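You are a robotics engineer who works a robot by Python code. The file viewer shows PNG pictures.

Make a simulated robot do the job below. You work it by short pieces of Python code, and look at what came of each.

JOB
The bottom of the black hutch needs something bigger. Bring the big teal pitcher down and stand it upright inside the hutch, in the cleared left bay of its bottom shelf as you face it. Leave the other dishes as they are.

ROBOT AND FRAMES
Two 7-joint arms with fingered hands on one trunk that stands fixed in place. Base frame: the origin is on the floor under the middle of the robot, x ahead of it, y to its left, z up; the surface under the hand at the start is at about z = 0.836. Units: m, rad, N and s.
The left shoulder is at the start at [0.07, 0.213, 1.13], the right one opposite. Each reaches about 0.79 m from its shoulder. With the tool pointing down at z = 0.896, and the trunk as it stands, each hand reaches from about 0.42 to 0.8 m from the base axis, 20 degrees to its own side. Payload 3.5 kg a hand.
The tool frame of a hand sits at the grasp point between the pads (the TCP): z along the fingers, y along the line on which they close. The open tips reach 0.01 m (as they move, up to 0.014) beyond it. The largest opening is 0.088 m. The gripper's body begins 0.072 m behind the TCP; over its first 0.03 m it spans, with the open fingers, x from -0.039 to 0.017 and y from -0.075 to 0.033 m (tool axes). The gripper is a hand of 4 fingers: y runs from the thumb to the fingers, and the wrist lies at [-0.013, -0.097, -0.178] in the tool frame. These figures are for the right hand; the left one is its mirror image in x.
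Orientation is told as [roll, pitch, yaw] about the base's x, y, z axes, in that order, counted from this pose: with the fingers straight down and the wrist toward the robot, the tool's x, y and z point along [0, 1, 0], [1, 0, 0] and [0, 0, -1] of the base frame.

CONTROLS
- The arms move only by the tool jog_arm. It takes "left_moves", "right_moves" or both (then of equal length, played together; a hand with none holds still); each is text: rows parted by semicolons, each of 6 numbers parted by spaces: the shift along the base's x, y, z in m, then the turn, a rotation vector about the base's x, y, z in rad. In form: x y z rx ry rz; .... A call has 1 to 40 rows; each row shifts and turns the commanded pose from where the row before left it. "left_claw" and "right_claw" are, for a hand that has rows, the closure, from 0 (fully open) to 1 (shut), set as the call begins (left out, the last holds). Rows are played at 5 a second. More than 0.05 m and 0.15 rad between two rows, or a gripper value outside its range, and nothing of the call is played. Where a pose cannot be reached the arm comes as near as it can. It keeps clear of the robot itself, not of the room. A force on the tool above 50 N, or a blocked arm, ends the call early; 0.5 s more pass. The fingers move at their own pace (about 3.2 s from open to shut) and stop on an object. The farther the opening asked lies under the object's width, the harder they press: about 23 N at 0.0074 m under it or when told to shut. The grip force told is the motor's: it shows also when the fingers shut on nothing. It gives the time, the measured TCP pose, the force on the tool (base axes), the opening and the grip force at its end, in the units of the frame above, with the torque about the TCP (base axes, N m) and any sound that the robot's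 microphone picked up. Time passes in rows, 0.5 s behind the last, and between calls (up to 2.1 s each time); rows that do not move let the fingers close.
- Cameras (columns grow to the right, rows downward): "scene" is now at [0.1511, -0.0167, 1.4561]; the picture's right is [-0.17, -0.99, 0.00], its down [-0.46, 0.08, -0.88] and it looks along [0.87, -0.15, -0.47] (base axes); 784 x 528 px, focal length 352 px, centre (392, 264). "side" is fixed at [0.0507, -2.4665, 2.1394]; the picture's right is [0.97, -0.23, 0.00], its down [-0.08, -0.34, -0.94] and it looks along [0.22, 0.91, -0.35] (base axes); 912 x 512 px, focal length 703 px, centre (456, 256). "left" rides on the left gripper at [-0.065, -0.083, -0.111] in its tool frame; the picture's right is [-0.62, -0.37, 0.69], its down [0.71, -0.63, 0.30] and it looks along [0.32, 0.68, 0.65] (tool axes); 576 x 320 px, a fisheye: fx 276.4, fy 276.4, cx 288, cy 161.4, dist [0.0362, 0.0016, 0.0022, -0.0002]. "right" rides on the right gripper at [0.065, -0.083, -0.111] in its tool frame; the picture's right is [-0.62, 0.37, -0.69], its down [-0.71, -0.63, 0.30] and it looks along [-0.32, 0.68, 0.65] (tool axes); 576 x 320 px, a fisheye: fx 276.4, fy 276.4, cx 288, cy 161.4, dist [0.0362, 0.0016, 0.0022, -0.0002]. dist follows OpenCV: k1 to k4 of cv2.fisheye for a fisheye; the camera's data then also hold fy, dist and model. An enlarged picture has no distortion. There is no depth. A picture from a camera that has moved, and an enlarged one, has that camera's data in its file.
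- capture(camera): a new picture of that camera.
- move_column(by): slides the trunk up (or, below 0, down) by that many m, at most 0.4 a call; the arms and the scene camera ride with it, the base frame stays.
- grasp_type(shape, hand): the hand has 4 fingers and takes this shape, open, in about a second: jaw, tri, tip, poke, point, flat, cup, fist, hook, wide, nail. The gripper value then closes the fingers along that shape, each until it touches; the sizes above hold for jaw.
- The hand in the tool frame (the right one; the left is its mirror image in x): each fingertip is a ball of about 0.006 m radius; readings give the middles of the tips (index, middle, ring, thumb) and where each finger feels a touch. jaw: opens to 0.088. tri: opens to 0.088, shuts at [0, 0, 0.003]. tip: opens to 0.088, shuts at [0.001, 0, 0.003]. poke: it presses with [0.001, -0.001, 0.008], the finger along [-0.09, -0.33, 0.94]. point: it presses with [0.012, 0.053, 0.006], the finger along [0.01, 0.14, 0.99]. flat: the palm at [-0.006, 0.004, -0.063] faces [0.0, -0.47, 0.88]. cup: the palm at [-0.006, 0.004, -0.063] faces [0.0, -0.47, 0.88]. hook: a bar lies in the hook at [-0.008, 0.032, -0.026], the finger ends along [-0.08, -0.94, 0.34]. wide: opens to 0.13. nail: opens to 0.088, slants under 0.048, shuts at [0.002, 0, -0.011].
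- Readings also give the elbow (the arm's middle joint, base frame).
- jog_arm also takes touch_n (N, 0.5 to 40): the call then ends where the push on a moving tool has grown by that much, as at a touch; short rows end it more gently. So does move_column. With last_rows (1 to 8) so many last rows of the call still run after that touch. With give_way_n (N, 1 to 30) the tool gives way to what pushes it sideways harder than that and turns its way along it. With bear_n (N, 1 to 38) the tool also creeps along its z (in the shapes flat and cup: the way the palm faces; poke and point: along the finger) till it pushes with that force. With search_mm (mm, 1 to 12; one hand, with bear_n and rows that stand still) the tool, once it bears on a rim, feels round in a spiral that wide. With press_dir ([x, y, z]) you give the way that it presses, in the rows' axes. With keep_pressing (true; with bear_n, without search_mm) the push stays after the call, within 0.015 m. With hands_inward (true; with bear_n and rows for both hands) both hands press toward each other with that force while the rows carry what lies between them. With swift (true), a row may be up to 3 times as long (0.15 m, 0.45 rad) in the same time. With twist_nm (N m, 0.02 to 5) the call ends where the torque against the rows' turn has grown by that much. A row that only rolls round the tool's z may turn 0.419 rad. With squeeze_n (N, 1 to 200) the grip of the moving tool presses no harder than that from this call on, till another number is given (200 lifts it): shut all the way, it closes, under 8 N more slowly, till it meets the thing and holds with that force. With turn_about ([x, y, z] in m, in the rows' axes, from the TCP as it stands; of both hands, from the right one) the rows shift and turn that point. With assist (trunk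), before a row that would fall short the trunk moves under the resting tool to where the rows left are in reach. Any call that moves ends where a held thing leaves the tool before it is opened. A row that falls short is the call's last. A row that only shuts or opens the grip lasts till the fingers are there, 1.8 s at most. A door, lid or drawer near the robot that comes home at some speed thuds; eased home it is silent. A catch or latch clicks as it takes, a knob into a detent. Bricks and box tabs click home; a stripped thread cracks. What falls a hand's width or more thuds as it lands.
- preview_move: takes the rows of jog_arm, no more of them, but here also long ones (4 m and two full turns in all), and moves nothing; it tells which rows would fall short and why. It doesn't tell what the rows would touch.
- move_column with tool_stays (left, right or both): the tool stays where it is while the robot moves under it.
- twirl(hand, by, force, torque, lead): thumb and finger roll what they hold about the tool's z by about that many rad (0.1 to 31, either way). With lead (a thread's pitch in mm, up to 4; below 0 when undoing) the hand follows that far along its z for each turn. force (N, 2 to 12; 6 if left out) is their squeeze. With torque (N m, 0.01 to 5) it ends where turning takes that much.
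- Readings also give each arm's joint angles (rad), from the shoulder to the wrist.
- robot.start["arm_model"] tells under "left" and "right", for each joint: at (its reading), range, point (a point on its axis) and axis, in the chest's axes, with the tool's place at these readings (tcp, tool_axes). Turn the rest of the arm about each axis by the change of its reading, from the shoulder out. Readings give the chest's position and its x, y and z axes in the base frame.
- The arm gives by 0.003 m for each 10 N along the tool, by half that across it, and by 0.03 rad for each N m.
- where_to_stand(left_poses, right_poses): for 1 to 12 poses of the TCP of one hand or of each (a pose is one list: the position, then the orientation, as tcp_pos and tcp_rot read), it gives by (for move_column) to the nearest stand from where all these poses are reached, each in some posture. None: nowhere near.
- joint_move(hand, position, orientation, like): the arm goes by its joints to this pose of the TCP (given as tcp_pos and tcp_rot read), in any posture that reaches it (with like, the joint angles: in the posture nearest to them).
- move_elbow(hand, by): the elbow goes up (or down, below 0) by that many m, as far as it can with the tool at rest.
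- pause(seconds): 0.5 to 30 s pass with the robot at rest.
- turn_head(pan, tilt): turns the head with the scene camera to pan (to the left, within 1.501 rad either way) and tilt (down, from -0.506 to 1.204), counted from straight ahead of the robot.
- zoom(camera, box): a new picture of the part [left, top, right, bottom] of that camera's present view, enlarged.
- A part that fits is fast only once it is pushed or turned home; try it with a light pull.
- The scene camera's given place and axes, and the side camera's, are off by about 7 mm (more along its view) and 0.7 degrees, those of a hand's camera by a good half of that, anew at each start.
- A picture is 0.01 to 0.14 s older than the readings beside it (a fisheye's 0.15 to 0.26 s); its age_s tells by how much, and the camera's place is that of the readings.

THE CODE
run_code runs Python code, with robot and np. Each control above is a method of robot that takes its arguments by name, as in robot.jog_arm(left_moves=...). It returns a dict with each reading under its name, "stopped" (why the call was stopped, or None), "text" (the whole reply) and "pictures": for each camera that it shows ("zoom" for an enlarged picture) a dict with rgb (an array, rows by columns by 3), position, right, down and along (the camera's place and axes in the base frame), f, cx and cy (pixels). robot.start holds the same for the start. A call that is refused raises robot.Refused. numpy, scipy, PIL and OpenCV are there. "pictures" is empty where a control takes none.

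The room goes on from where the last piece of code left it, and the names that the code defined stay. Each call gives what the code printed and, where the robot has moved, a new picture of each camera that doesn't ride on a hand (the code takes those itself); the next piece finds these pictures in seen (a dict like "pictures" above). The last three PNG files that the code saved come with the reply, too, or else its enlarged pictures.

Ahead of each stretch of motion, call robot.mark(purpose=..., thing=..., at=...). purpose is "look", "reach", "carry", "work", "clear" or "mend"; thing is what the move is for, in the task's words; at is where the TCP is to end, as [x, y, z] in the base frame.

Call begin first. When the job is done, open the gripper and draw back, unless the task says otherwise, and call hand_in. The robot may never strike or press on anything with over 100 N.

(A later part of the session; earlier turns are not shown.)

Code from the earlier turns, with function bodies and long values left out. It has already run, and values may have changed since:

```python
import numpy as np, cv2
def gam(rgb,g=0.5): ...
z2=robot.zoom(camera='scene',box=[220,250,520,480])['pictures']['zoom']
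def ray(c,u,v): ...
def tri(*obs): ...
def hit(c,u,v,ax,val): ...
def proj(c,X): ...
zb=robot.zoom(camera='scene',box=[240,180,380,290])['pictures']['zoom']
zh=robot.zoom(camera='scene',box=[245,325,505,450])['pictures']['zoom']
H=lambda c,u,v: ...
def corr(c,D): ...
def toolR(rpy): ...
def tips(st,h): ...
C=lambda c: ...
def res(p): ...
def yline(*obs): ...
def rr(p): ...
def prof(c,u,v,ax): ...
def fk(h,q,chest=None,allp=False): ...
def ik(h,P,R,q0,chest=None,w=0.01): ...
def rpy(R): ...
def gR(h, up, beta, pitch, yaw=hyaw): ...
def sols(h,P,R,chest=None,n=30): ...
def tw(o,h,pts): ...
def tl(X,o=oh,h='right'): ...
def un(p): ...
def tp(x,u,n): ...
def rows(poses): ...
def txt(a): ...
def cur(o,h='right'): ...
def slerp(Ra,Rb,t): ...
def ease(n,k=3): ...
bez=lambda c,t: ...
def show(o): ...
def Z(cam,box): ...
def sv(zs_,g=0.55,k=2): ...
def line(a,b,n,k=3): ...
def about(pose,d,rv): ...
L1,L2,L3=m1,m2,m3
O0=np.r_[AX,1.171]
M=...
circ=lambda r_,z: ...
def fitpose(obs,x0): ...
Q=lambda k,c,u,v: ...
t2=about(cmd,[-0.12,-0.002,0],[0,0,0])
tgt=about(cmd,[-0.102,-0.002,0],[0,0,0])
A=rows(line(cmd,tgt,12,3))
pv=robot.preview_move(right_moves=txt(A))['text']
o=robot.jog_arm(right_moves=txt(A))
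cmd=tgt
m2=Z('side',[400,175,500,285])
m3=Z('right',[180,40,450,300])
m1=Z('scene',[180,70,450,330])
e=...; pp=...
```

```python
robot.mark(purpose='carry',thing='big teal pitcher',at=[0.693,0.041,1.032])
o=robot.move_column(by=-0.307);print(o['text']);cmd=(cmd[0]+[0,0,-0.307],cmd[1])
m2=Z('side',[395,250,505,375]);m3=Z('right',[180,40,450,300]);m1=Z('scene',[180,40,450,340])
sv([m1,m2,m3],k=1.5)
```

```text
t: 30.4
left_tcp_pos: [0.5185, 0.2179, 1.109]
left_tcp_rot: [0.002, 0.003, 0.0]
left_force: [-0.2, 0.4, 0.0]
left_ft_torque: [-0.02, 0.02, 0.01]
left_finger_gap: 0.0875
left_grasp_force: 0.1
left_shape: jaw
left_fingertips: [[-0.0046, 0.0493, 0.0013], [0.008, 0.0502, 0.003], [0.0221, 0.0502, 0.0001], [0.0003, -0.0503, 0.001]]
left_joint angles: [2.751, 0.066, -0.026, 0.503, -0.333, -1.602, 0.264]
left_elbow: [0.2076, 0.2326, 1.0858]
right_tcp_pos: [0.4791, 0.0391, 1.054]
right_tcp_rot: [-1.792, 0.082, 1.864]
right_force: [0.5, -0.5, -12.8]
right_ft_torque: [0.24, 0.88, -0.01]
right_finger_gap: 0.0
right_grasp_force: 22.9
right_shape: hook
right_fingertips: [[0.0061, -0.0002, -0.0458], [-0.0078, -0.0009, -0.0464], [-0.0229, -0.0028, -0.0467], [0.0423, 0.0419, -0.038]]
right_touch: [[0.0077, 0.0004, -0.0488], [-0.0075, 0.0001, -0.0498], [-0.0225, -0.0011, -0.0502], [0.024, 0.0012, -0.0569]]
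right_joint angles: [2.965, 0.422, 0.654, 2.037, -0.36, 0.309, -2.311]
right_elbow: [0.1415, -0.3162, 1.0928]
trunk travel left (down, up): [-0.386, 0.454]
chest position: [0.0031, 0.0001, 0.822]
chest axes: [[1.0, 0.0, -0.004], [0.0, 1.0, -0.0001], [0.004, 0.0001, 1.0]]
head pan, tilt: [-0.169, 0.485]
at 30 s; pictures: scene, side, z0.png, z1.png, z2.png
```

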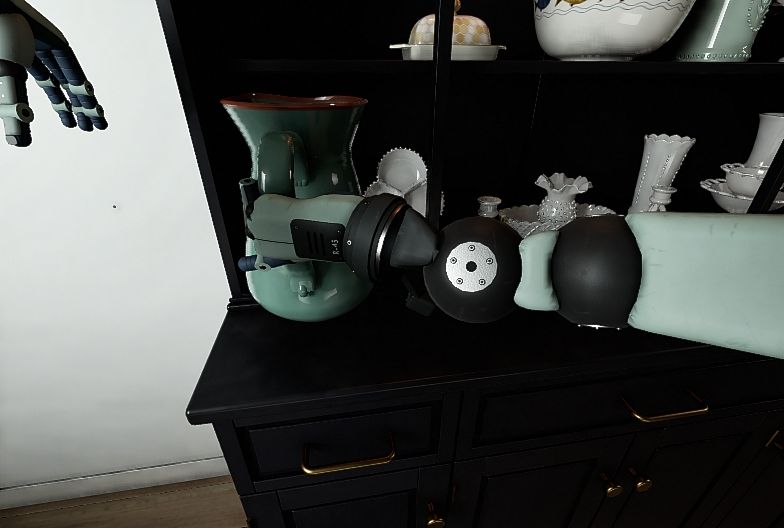

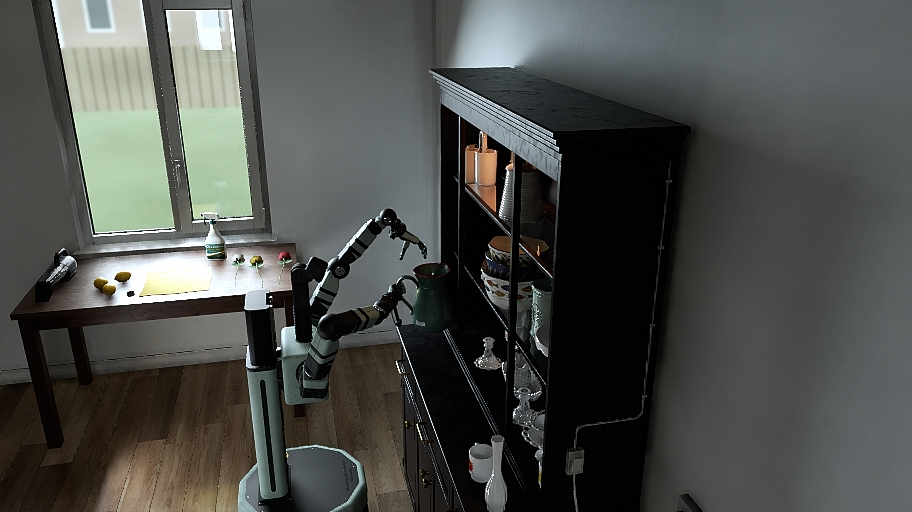

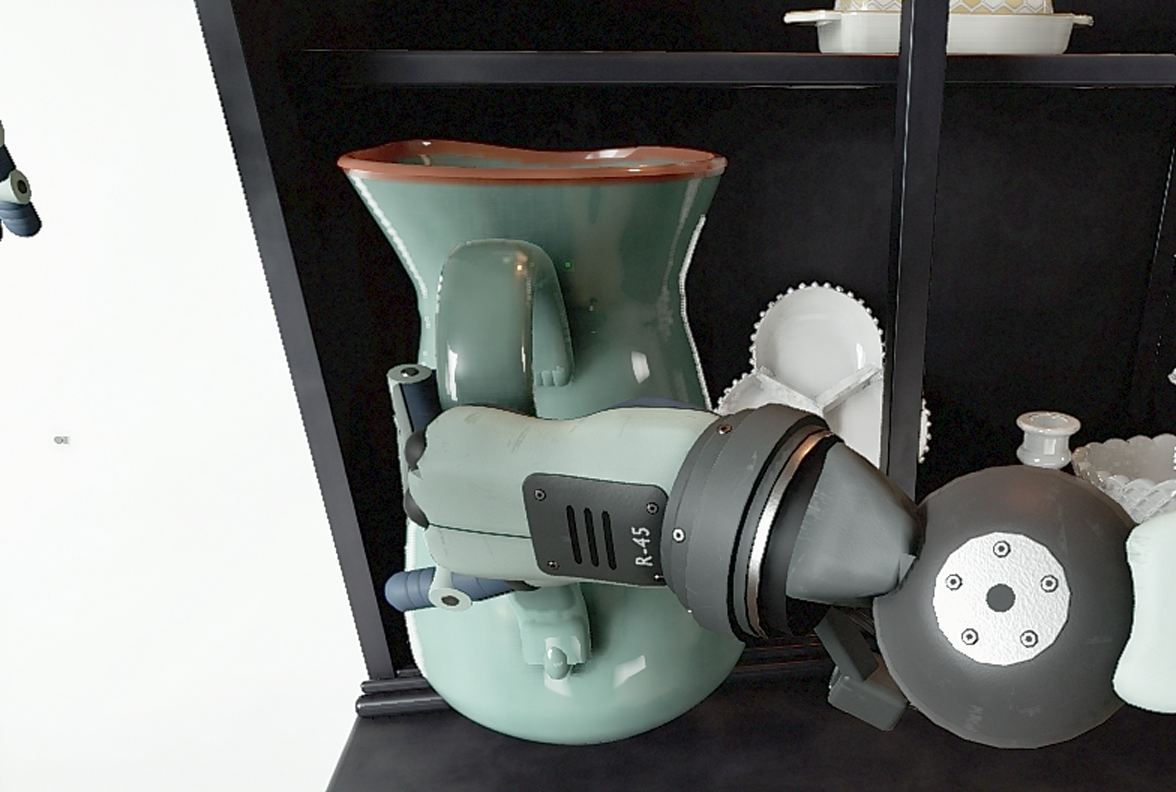

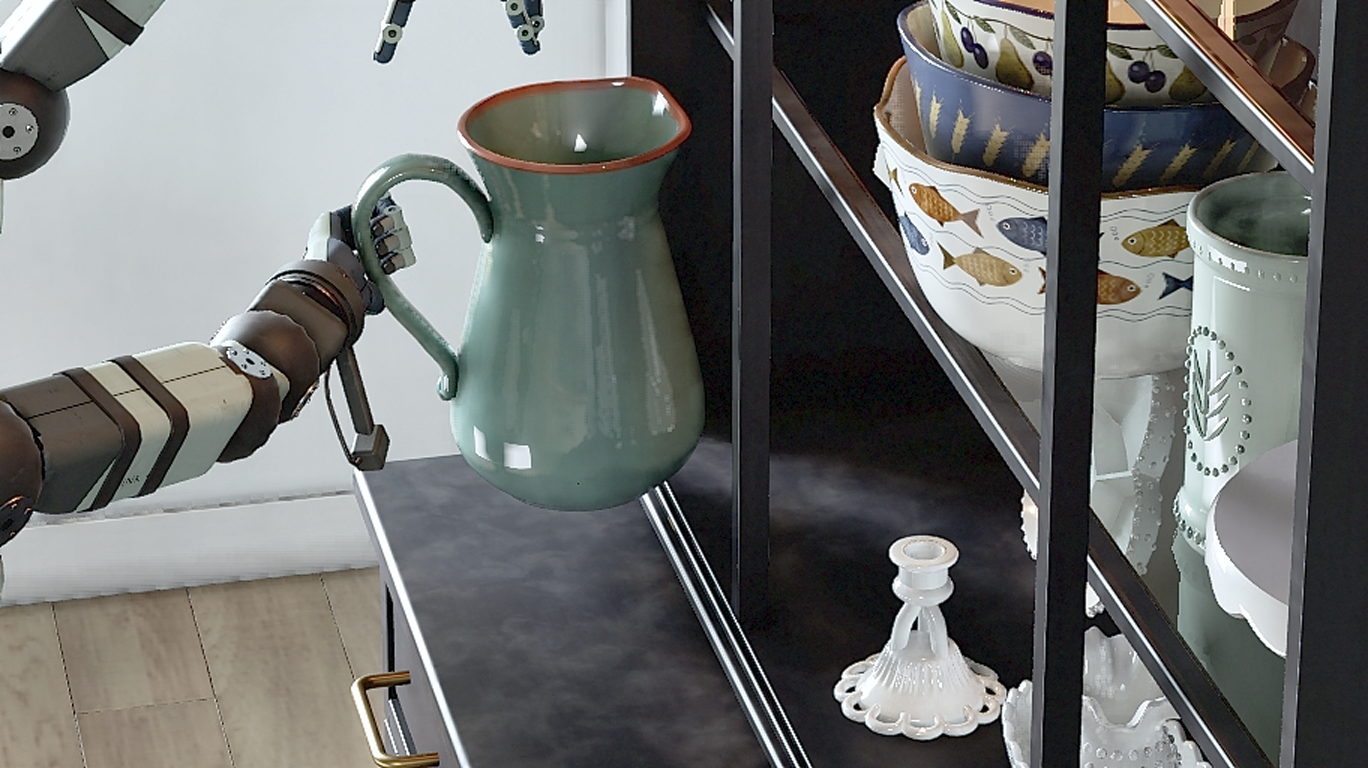

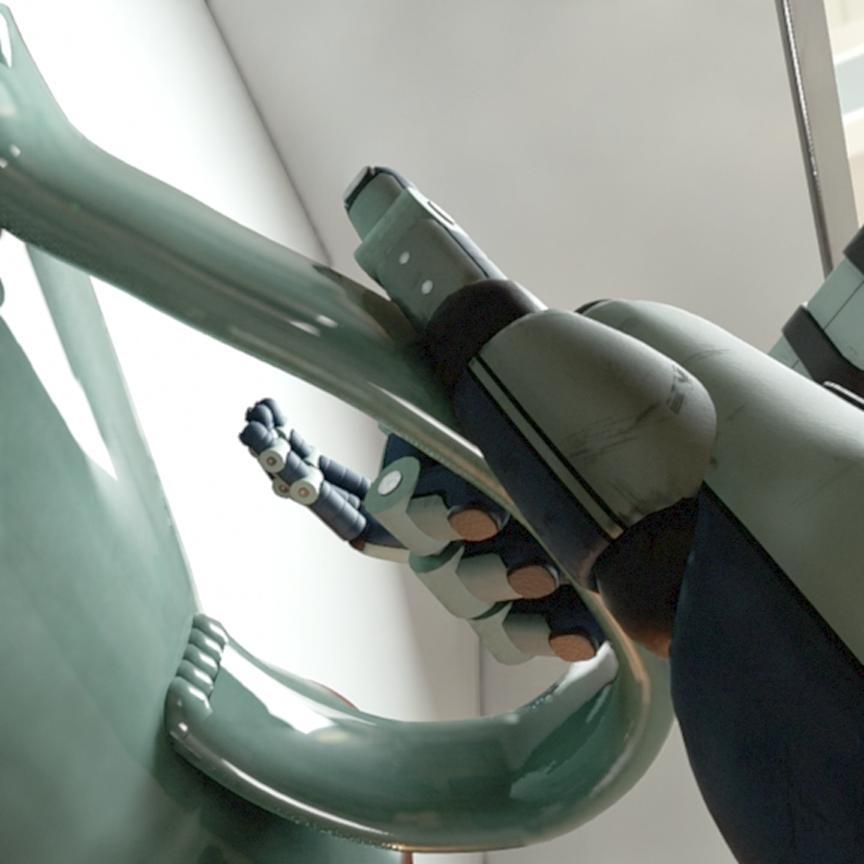

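```python
print('shelf underside',yline((m1,500/1.5,86/1.5),(zb,130,503),(zb,780,451)),'top',yline((m1,500/1.5,52/1.5),(zb,230,439)))
print('dish centre',tri((C(m1),820/1.5,405/1.5),(C(zh),943/2,76/2)),'notch',tri((C(m1),757/1.5,372/1.5),(C(zh),815/2,28/2)),'top',tri((C(m1),820/1.5,283/1.5),(C(z2),465,60)))
print('panel foot',tri((C(m1),394/1.5,678/1.5),(C(zh),177/2,786/2)))
pp,e=fitpose([Q('bead',m1,557,662),Q('low',m1,589,662),Q('up',m1,568,385),Q('low',m2,448,399),Q('up',m2,487,242),Q('rim',m1,337,163),Q('rim',m1,728,164),Q('rim',m1,530,180),Q('rim',m2,458,128),Q('rim',m2,560,170),Q('foot',m2,585,510),Q('belly',m2,705,410),Q('belly',m2,451,418)],O0+[-0.24,0,-0.29])
print(pp,e)
goal=np.array([0.770,0.023])
tin=about(cmd,[goal[0]-pp[0],goal[1]-pp[1],0],[0,0,0])
print(tin[0],robot.preview_move(right_moves=txt(rows(line(cmd,tin,16,3)+[(tin[0]+[0,0,-0.035],tin[1])])))['text'])
```

```text
shelf underside (array([0.6697, 1.154 ]), array([-0.    ,  0.0002, -0.0002])) top (array([0.6838, 1.1685]), array([0., 0.]))
dish centre (array([ 0.8533, -0.1562,  0.9316]), [0.0007, 0.0007]) notch (array([ 0.8567, -0.1049,  0.9594]), [0.0009, 0.0009]) top (array([ 0.8837, -0.1613,  1.0197]), [0.0014, 0.0014])
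panel foot (array([0.6192, 0.1355, 0.8575]), [0.0006, 0.0006])
[ 0.5566  0.0178  0.8841  0.008  -0.0081  0.0031] 0.0017
[0.69530746 0.04568207 1.05466746] every row is in reach
right fingertips at the last pose, as now bent (base frame): [[0.651, 0.03, 1.003], [0.647, 0.03, 1.017], [0.644, 0.028, 1.031], [0.655, 0.073, 0.965]]
at 30 s; pictures: scene, side
```

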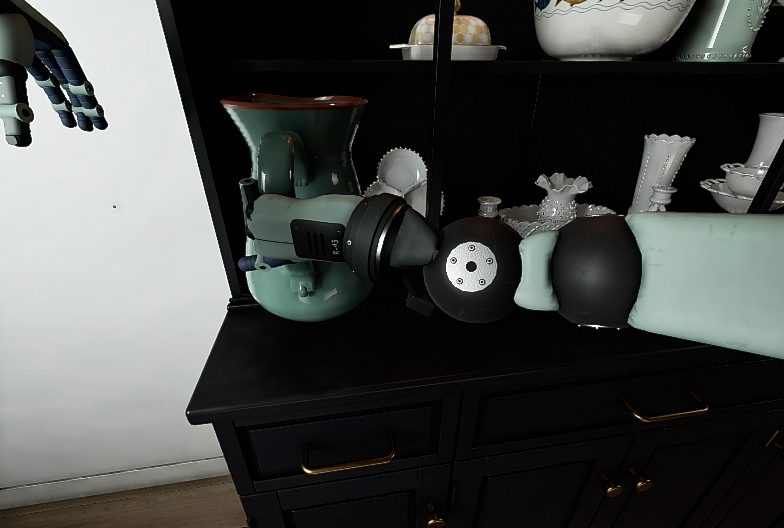

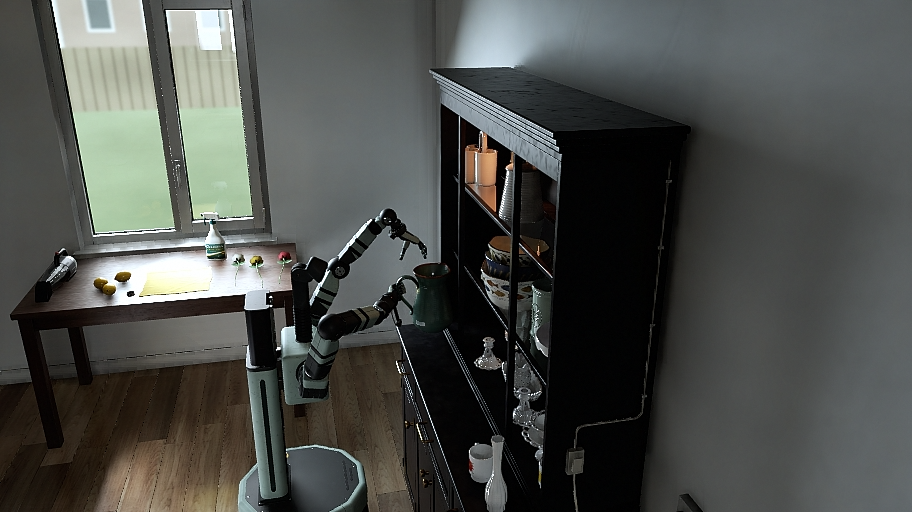

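```python
dx,dy=0.772-pp[0],0.021-pp[1]
path=[about(cmd,[dx*t,dy*t,np.interp(t,[0,0.15,0.7,1],[0,-0.003,-0.005,-0.012])],[-0.006*t,0.012*t,0]) for t in ease(17,4)]
o=robot.jog_arm(right_moves=txt(rows(path)));show(o);cmd=path[-1]
if o['stopped'] is None and o['right_force'][2]<-10 and abs(o['right_force'][0])<3:
    path=line(cmd,about(cmd,[0,0,-0.024],[0,0.02,0]),10,1)
    o=robot.jog_arm(right_moves=txt(rows(path)),touch_n=8);show(o)
m2=Z('side',[420,250,530,375]);m3=Z('left',[280,0,540,200]);m1=Z('scene',[200,60,460,320])
sv([m1,m2,m3],k=1.5)
```

```text
stopped None
t: 34.3
right_tcp_pos: [0.6944, 0.0427, 1.0423]
right_tcp_rot: [-1.781, 0.084, 1.866]
right_force: [0.4, -0.4, -11.6]
right_ft_torque: [0.27, 0.83, 0.02]
right_finger_gap: 0.0
right_grasp_force: 23.0
right_shape: hook
right_fingertips: [[0.0061, -0.0002, -0.0458], [-0.0078, -0.0009, -0.0464], [-0.0229, -0.0028, -0.0467], [0.0423, 0.0419, -0.038]]
right_touch: [[0.0063, 0.0005, -0.0489], [-0.008, 0.0003, -0.0502], [-0.0231, -0.0016, -0.0498], [0.0248, 0.0023, -0.0553]]
right_joint angles: [2.309, 0.195, 0.75, 1.056, -0.475, -0.119, -2.374]
right_elbow: [0.3022, -0.2514, 1.0039]
right joints allow a turn about the tool's z of: [4.014, -1.222]
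trunk travel left (down, up): [-0.386, 0.454]
chest position: [0.004, 0.0014, 0.8216]
chest axes: [[1.0, 0.0, -0.0056], [0.0, 1.0, -0.0004], [0.0056, 0.0004, 1.0]]
head pan, tilt: [-0.169, 0.485]
stopped stopped in row 7 (right hand): the force on the tool changed by as much as was asked; the commanded pose now lies on the row's line, as far along as the tool got
t: 36.1
right_tcp_pos: [0.6938, 0.0441, 1.0332]
right_tcp_rot: [-1.766, 0.087, 1.864]
right_force: [-1.1, 0.8, -8.3]
right_ft_torque: [0.19, 0.83, -0.01]
right_finger_gap: 0.0
right_grasp_force: 22.6
right_shape: hook
right_fingertips: [[0.0061, -0.0002, -0.0458], [-0.0091, -0.0014, -0.0468], [-0.0226, -0.0028, -0.0481], [0.0423, 0.0419, -0.038]]
right_touch: [[0.0064, -0.0007, -0.049], [-0.0078, 0.0008, -0.0499], [-0.0229, -0.0016, -0.0495], [0.0232, -0.0002, -0.056]]
right_joint angles: [2.309, 0.197, 0.737, 1.075, -0.476, -0.106, -2.374]
right_elbow: [0.3013, -0.2501, 1.005]
right joints allow a turn about the tool's z of: [4.189, -1.222]
trunk travel left (down, up): [-0.386, 0.454]
chest position: [0.0036, 0.0003, 0.8226]
chest axes: [[1.0, 0.0, -0.0045], [0.0, 1.0, -0.0003], [0.0045, 0.0003, 1.0]]
head pan, tilt: [-0.169, 0.485]
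stopped in row 7 (right hand): the force on the tool changed by as much as was asked; the commanded pose now lies on the row's line, as far along as the tool got
at 36 s; pictures: scene, side, z0.png, z1.png, z2.png
```

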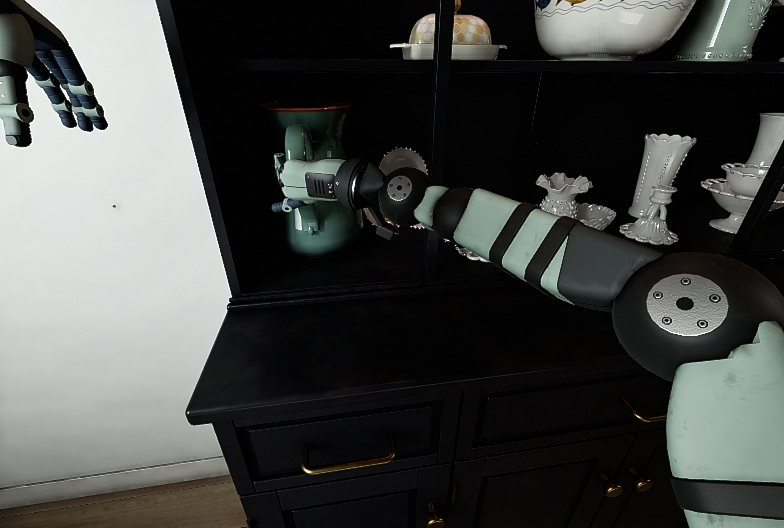

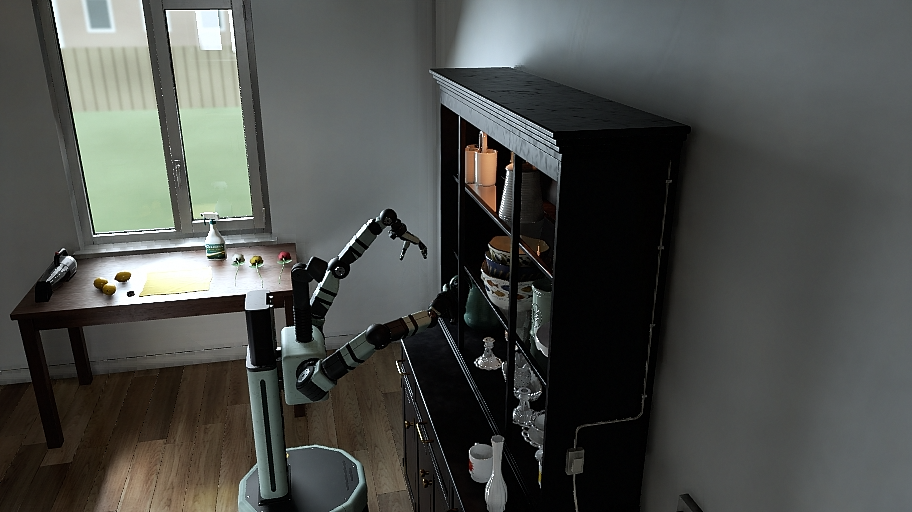

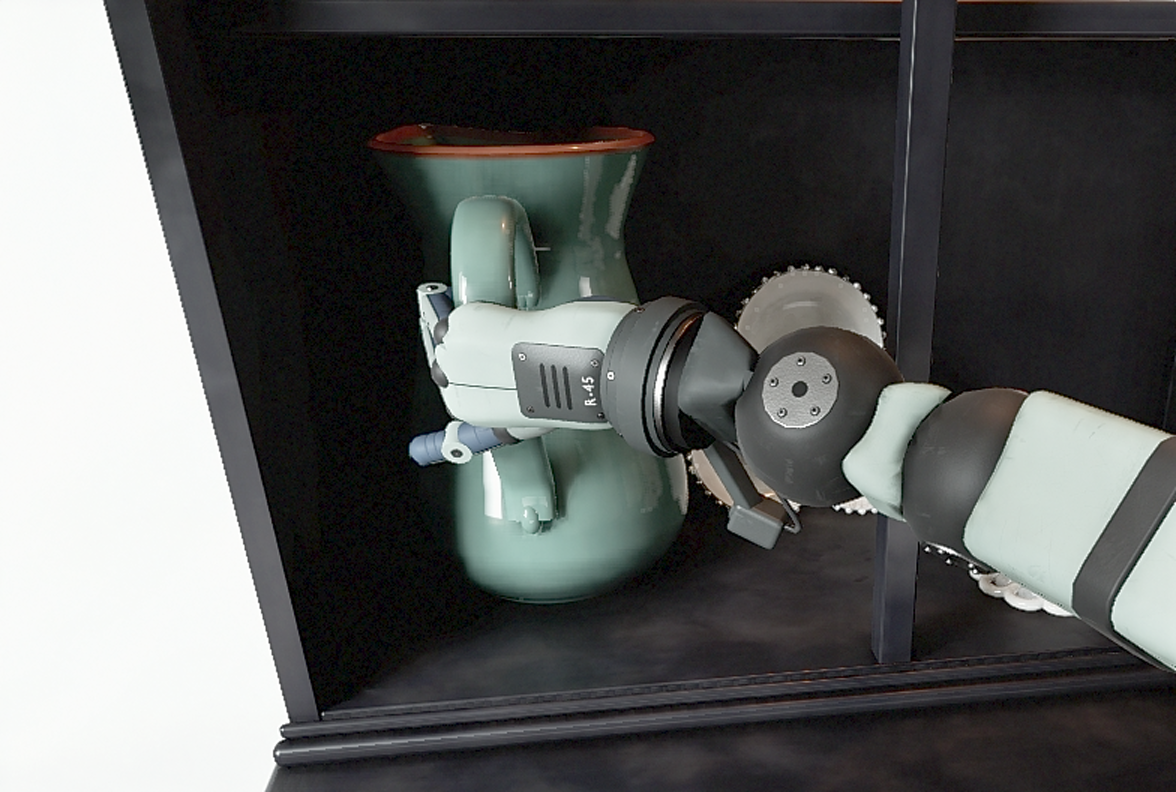

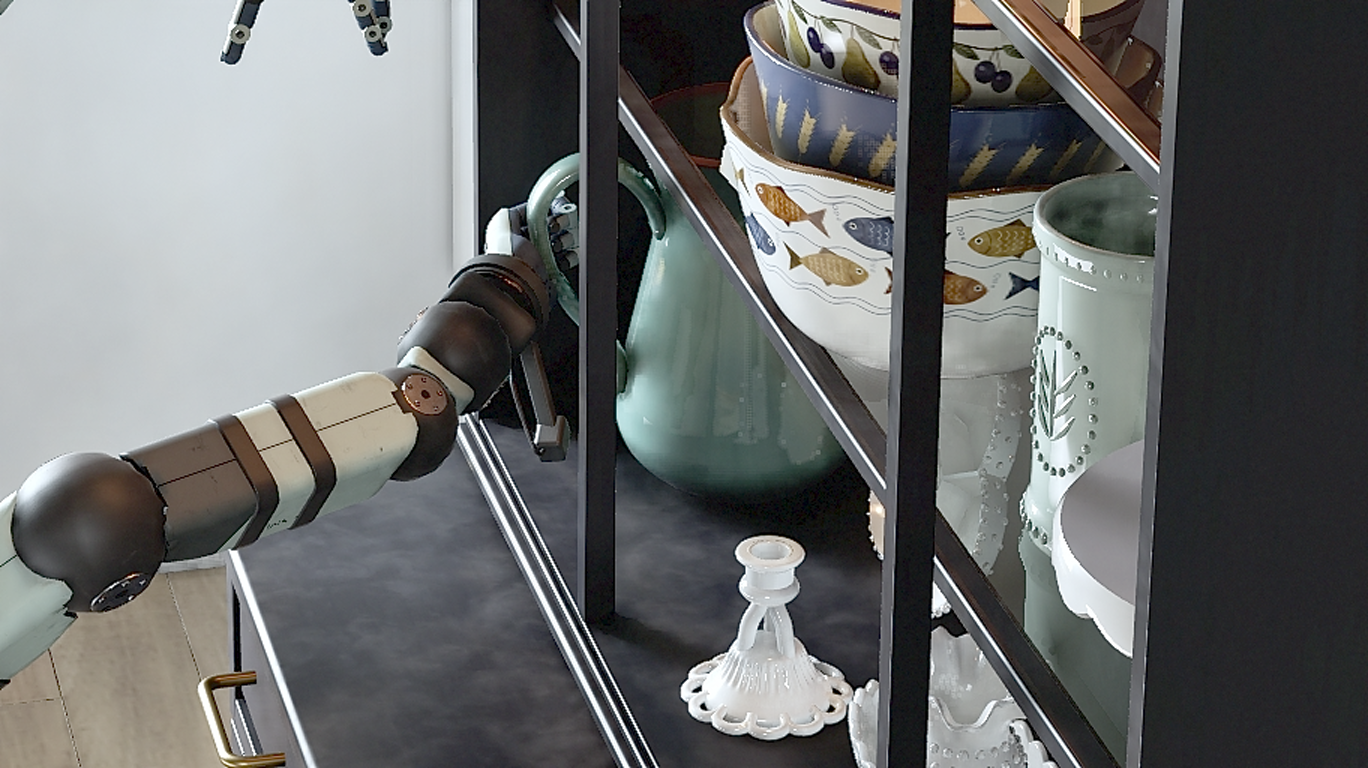

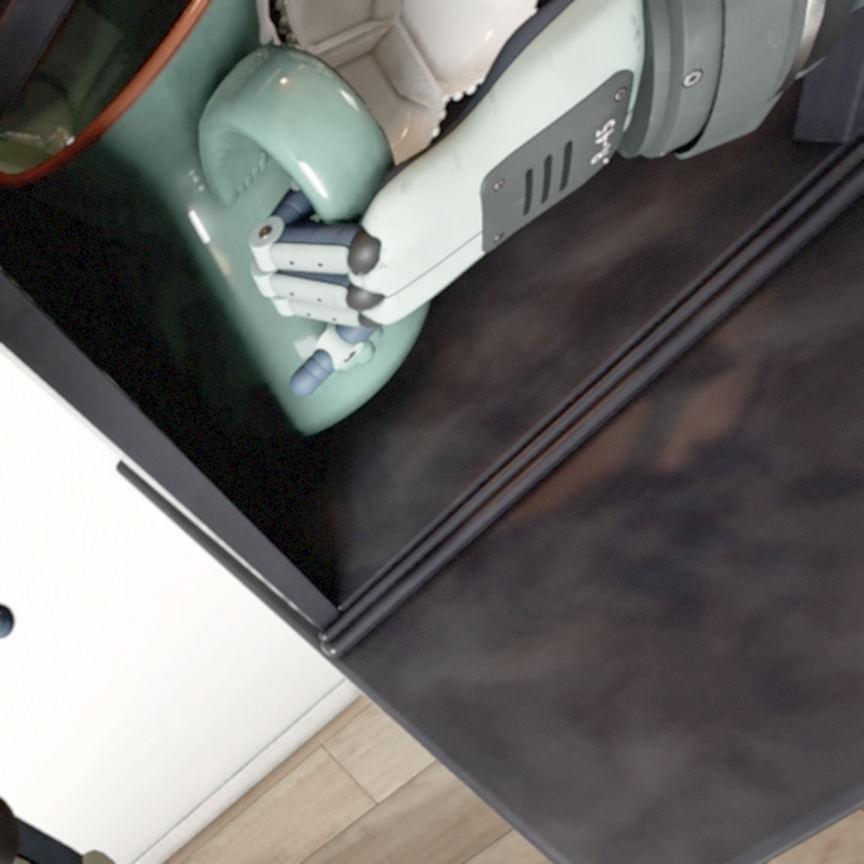

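```python
cmd=cur(o)
robot.mark(purpose='clear',thing='big teal pitcher',at=[0.55,0.053,1.03])
t1=about(cmd,[0,0,-0.002],[0,0.015,0]);t2=about(t1,[-0.004,0,0],[0,0,0])
path=line(cmd,t1,2,1)+line(t1,t2,6,1)[1:]
o=robot.jog_arm(right_moves=txt(rows(path)),right_claw=0);show(o);cmd=t2
print([un(t) for t in o['right_fingertips']])
if o['right_finger_gap']>0.033 and np.linalg.norm(o['right_force'])<2.5:
    t3=about(cmd,[-0.14,0.009,0],[0,0,0])
    o=robot.jog_arm(right_moves=txt(rows(line(cmd,t3,9,3))));show(o);cmd=t3
m2=Z('side',[420,250,530,375]);m1=Z('scene',[200,40,520,320])
sv([m1,m2],k=1.5)
```

```text
stopped None
t: 38.6
right_tcp_pos: [0.6922, 0.0428, 1.0281]
right_tcp_rot: [-1.753, 0.075, 1.866]
right_force: [-0.2, -0.8, 0.3]
right_ft_torque: [0.03, 0.0, -0.02]
right_finger_gap: 0.04
right_grasp_force: 0.1
right_shape: hook
right_fingertips: [[0.0078, 0.0262, -0.0141], [-0.0092, 0.0293, -0.0074], [-0.0234, 0.0259, -0.0127], [0.0422, 0.0413, -0.0338]]
right_joint angles: [2.314, 0.202, 0.733, 1.098, -0.473, -0.098, -2.363]
right_elbow: [0.299, -0.2536, 1.0053]
right joints allow a turn about the tool's z of: [4.189, -1.222]
trunk travel left (down, up): [-0.386, 0.454]
chest position: [0.003, 0.0017, 0.8244]
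chest axes: [[1.0, 0.0, -0.0034], [0.0, 1.0, -0.0003], [0.0034, 0.0003, 1.0]]
head pan, tilt: [-0.169, 0.485]
[array([0.0426, 0.0327]), array([0.0485, 0.0371]), array([0.043, 0.034]), array([0.0467, 0.0082])]
stopped None
t: 40.8
right_tcp_pos: [0.5507, 0.0519, 1.0307]
right_tcp_rot: [-1.752, 0.078, 1.862]
right_force: [-0.6, -0.4, 0.6]
right_ft_torque: [0.02, 0.02, -0.02]
right_finger_gap: 0.04
right_grasp_force: 0.0
right_shape: hook
right_fingertips: [[0.0078, 0.0262, -0.0141], [-0.0092, 0.0293, -0.0074], [-0.0234, 0.0259, -0.0127], [0.0422, 0.0413, -0.0338]]
right_joint angles: [2.704, 0.374, 0.716, 1.812, -0.367, 0.239, -2.393]
right_elbow: [0.2107, -0.303, 1.0678]
right joints allow a turn about the tool's z of: [2.443, -1.222]
trunk travel left (down, up): [-0.386, 0.454]
chest position: [0.0023, -0.0003, 0.8231]
chest axes: [[1.0, 0.0, -0.0027], [0.0, 1.0, -0.0001], [0.0027, 0.0001, 1.0]]
head pan, tilt: [-0.169, 0.485]
at 41 s; pictures: scene, side, z0.png, z1.png
```

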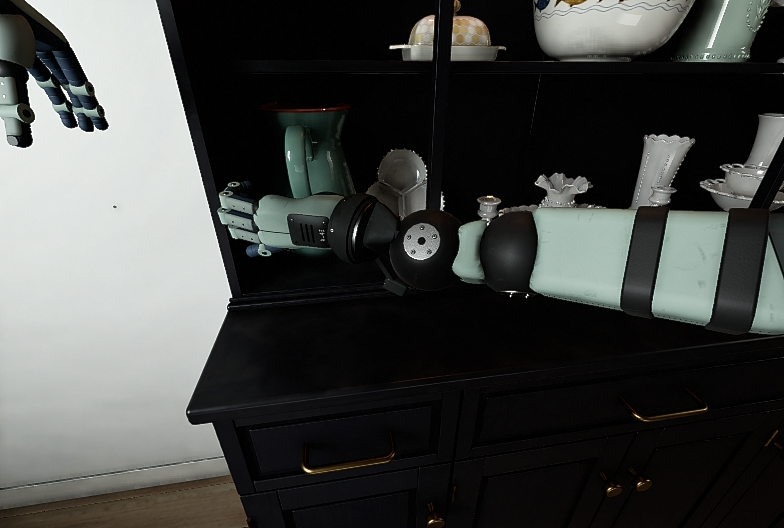

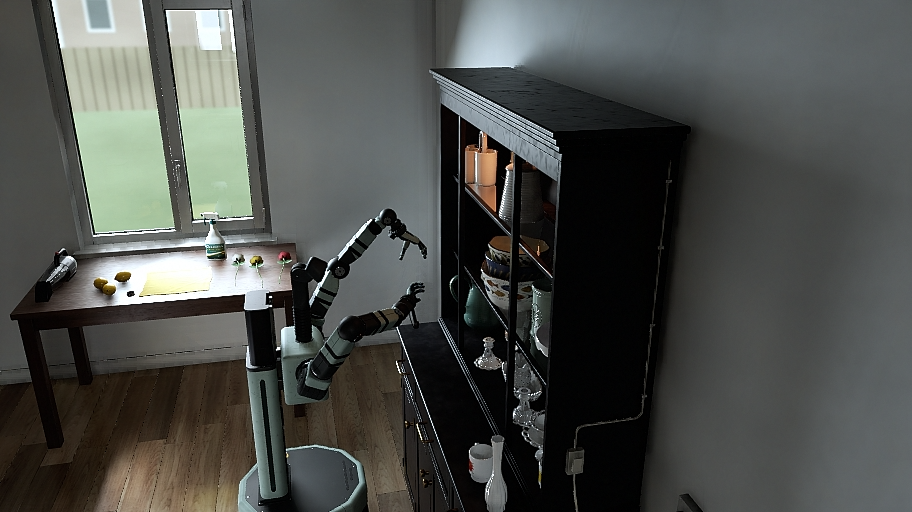

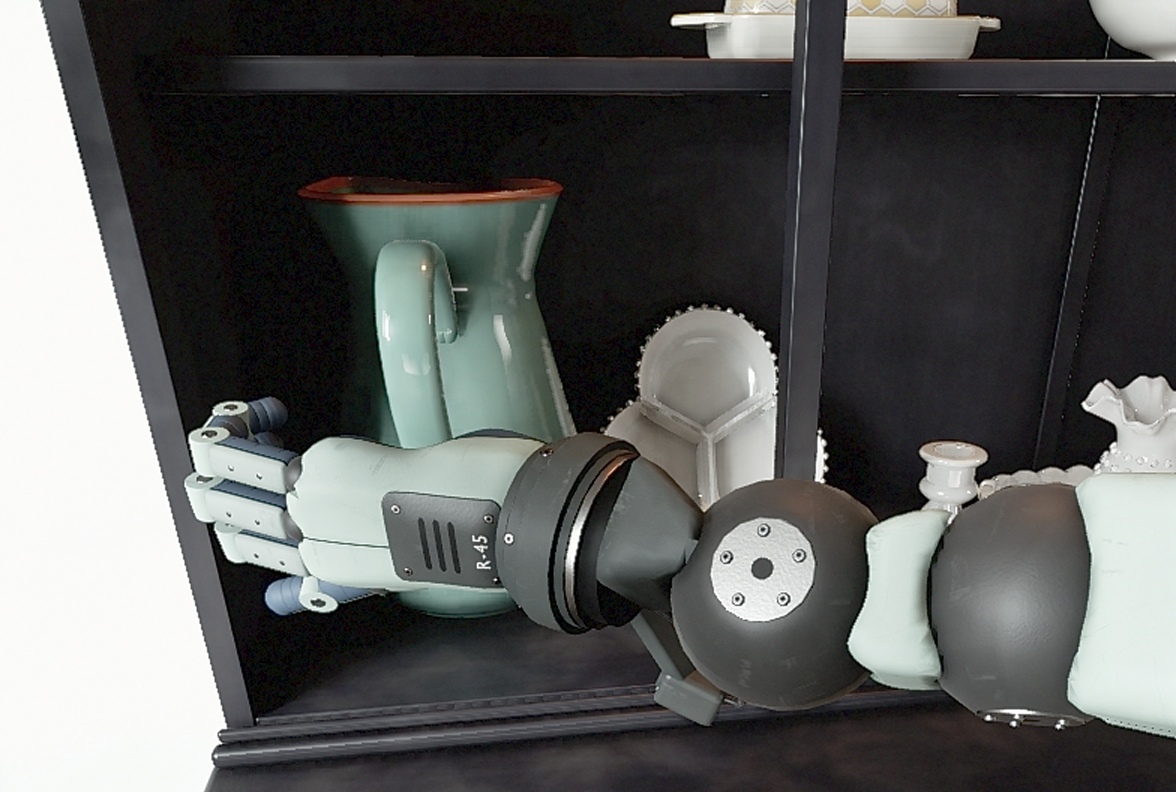

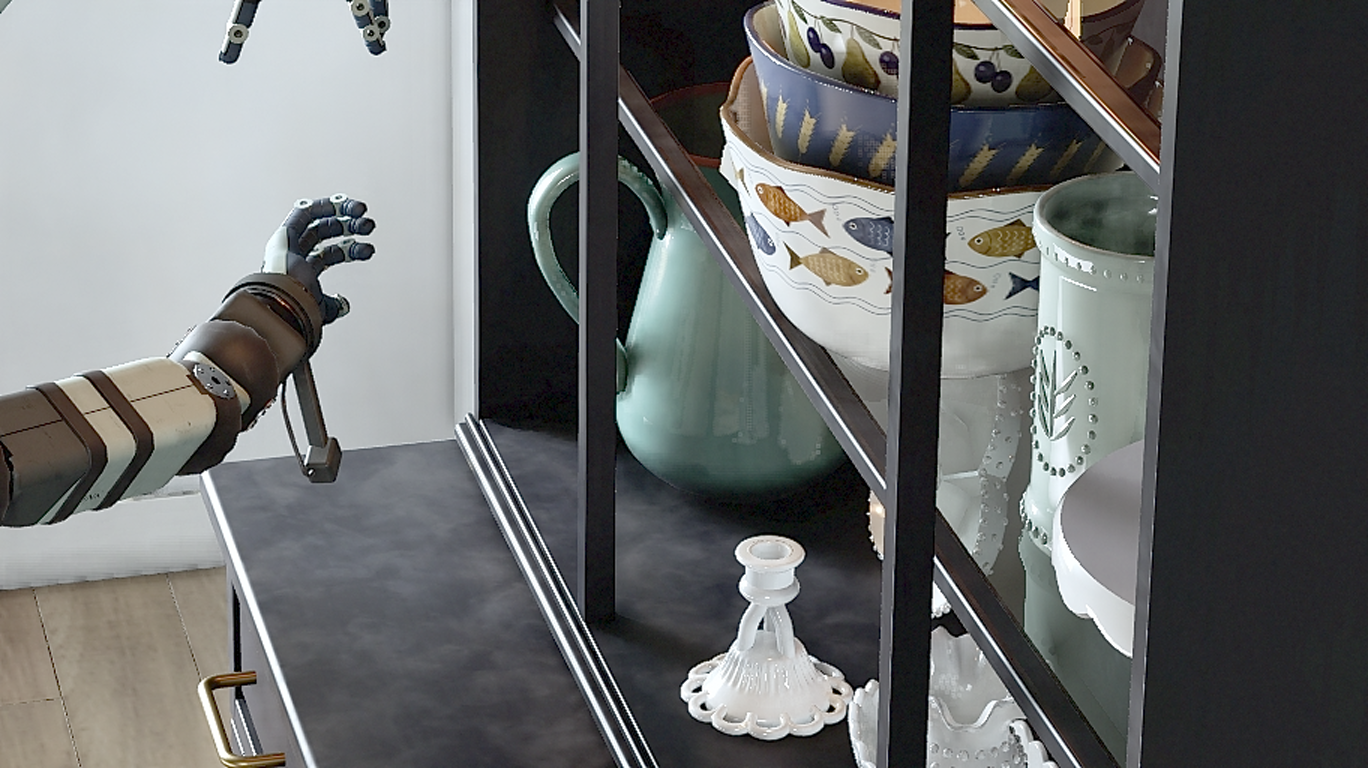

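```python
pp,e=fitpose([Q('up',m1,454,343),Q('up',m2,661,239),Q('rim',m1,297,193),Q('rim',m1,564,188),Q('rim',m1,430,200),Q('foot',m1,465,617),Q('belly',m2,616,412),Q('low',m2,619,392)],np.array([0.772,0.02,0.862]))
print(pp,e,'handle outer',hit(C(m2),528/1.5,215/1.5,1,0.035))
print('dish top now',hit(C(m1),708/1.5,305/1.5,0,0.8837),'candle',tri((C(m1),954/1.5,451/1.5),(C(m2),770/1.5,549/1.5)))
f1=Z('right',[0,0,330,320]);f2=Z('left',[330,0,576,220])
a=robot.start['pictures']['side']['rgb'][60:512,380:620];b=robot.capture(camera='side')['pictures']['side']['rgb'][60:512,380:620]
sv([f1,f2,{'rgb':np.hstack([a,b])}],k=1.8)
```

```text
[ 0.7695  0.0218  0.8628  0.0032 -0.0015  0.0343] 0.0016 handle outer [0.6303 0.035  1.0529]
dish top now [ 0.8837 -0.1593  1.0193] candle (array([ 0.7032, -0.2799,  0.9611]), [0.0003, 0.0003])
at 41 s; pictures: z0.png, z1.png, z2.png
```

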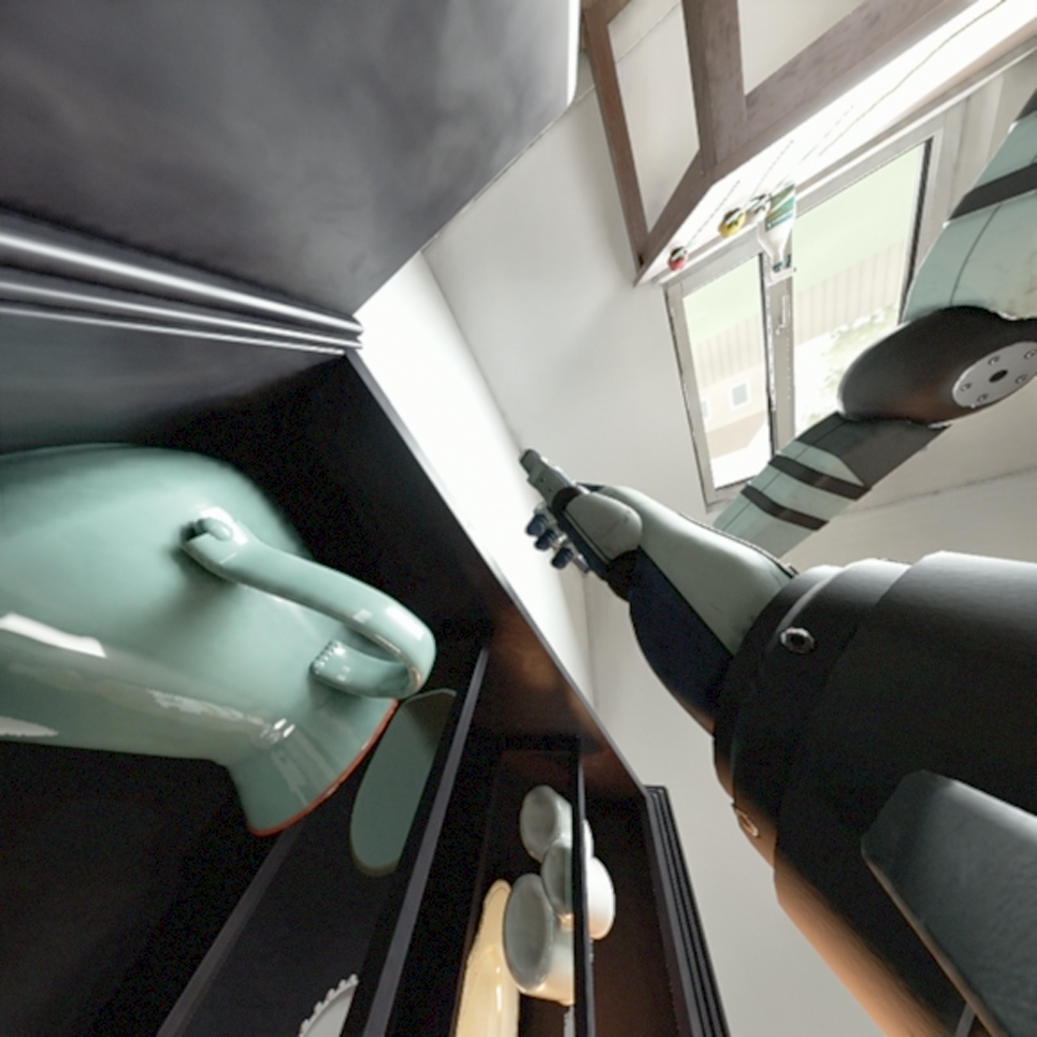

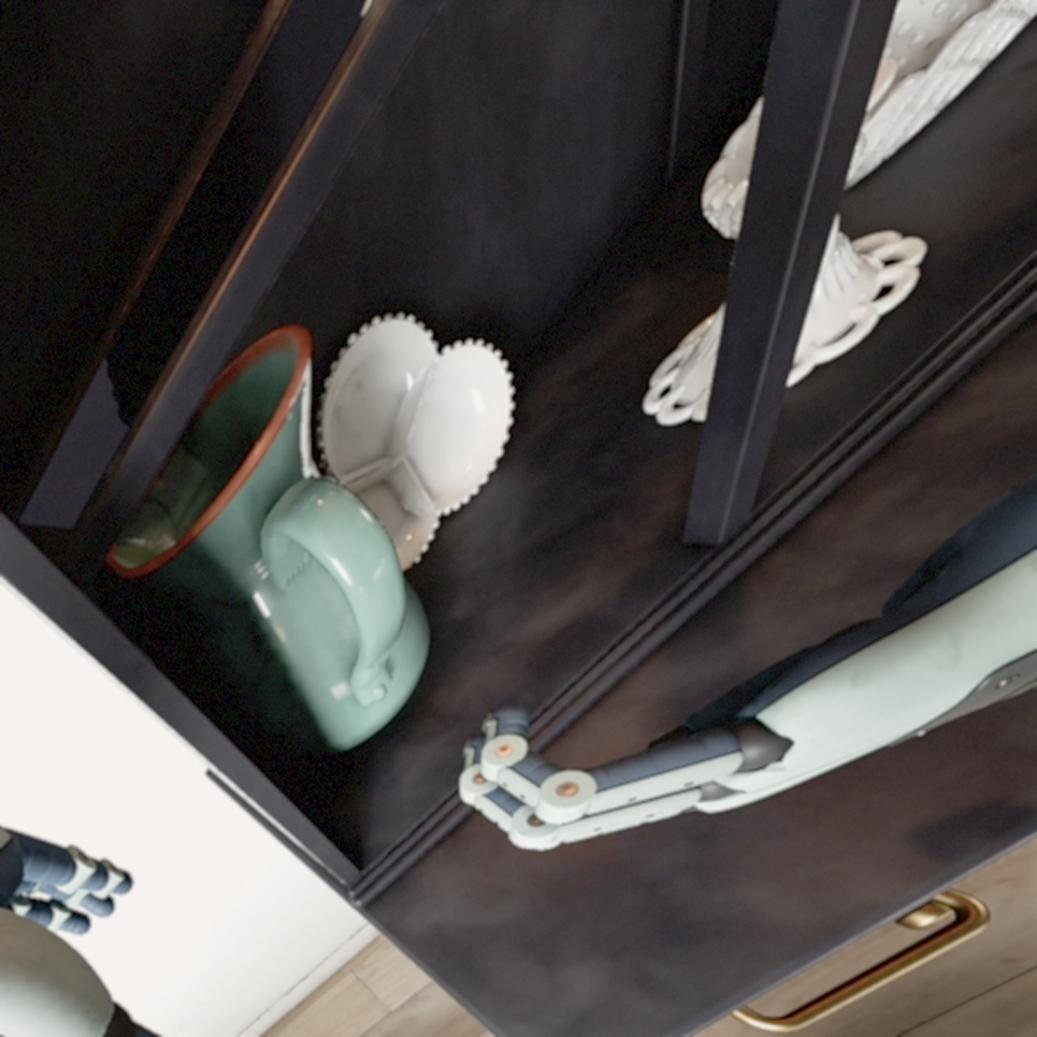

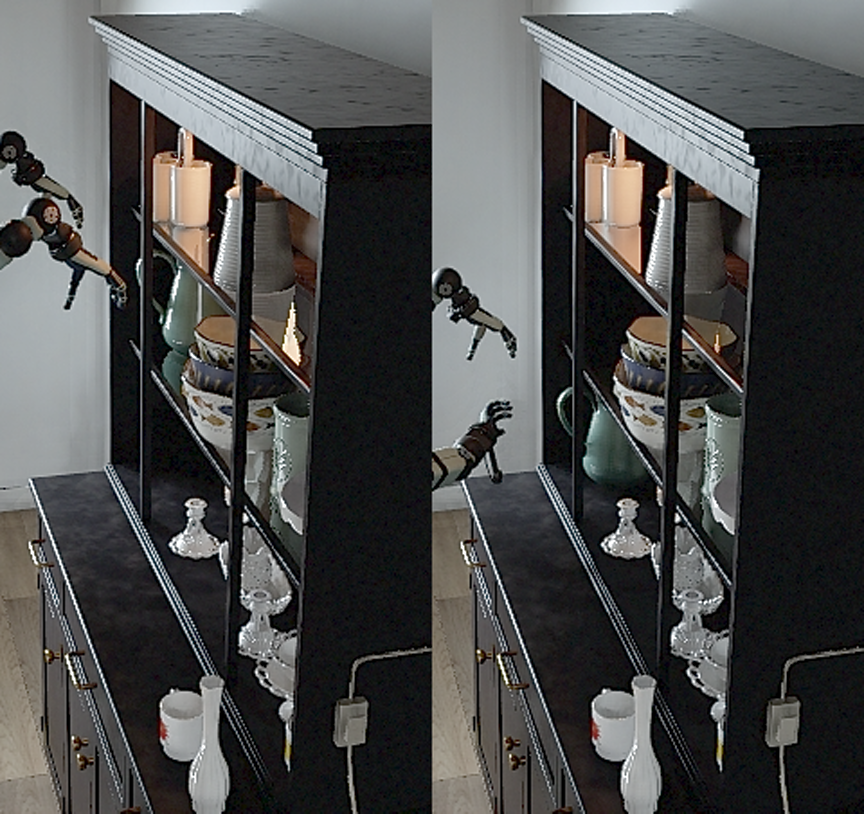

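Request:
hand_in()

```text
Handed in.
```

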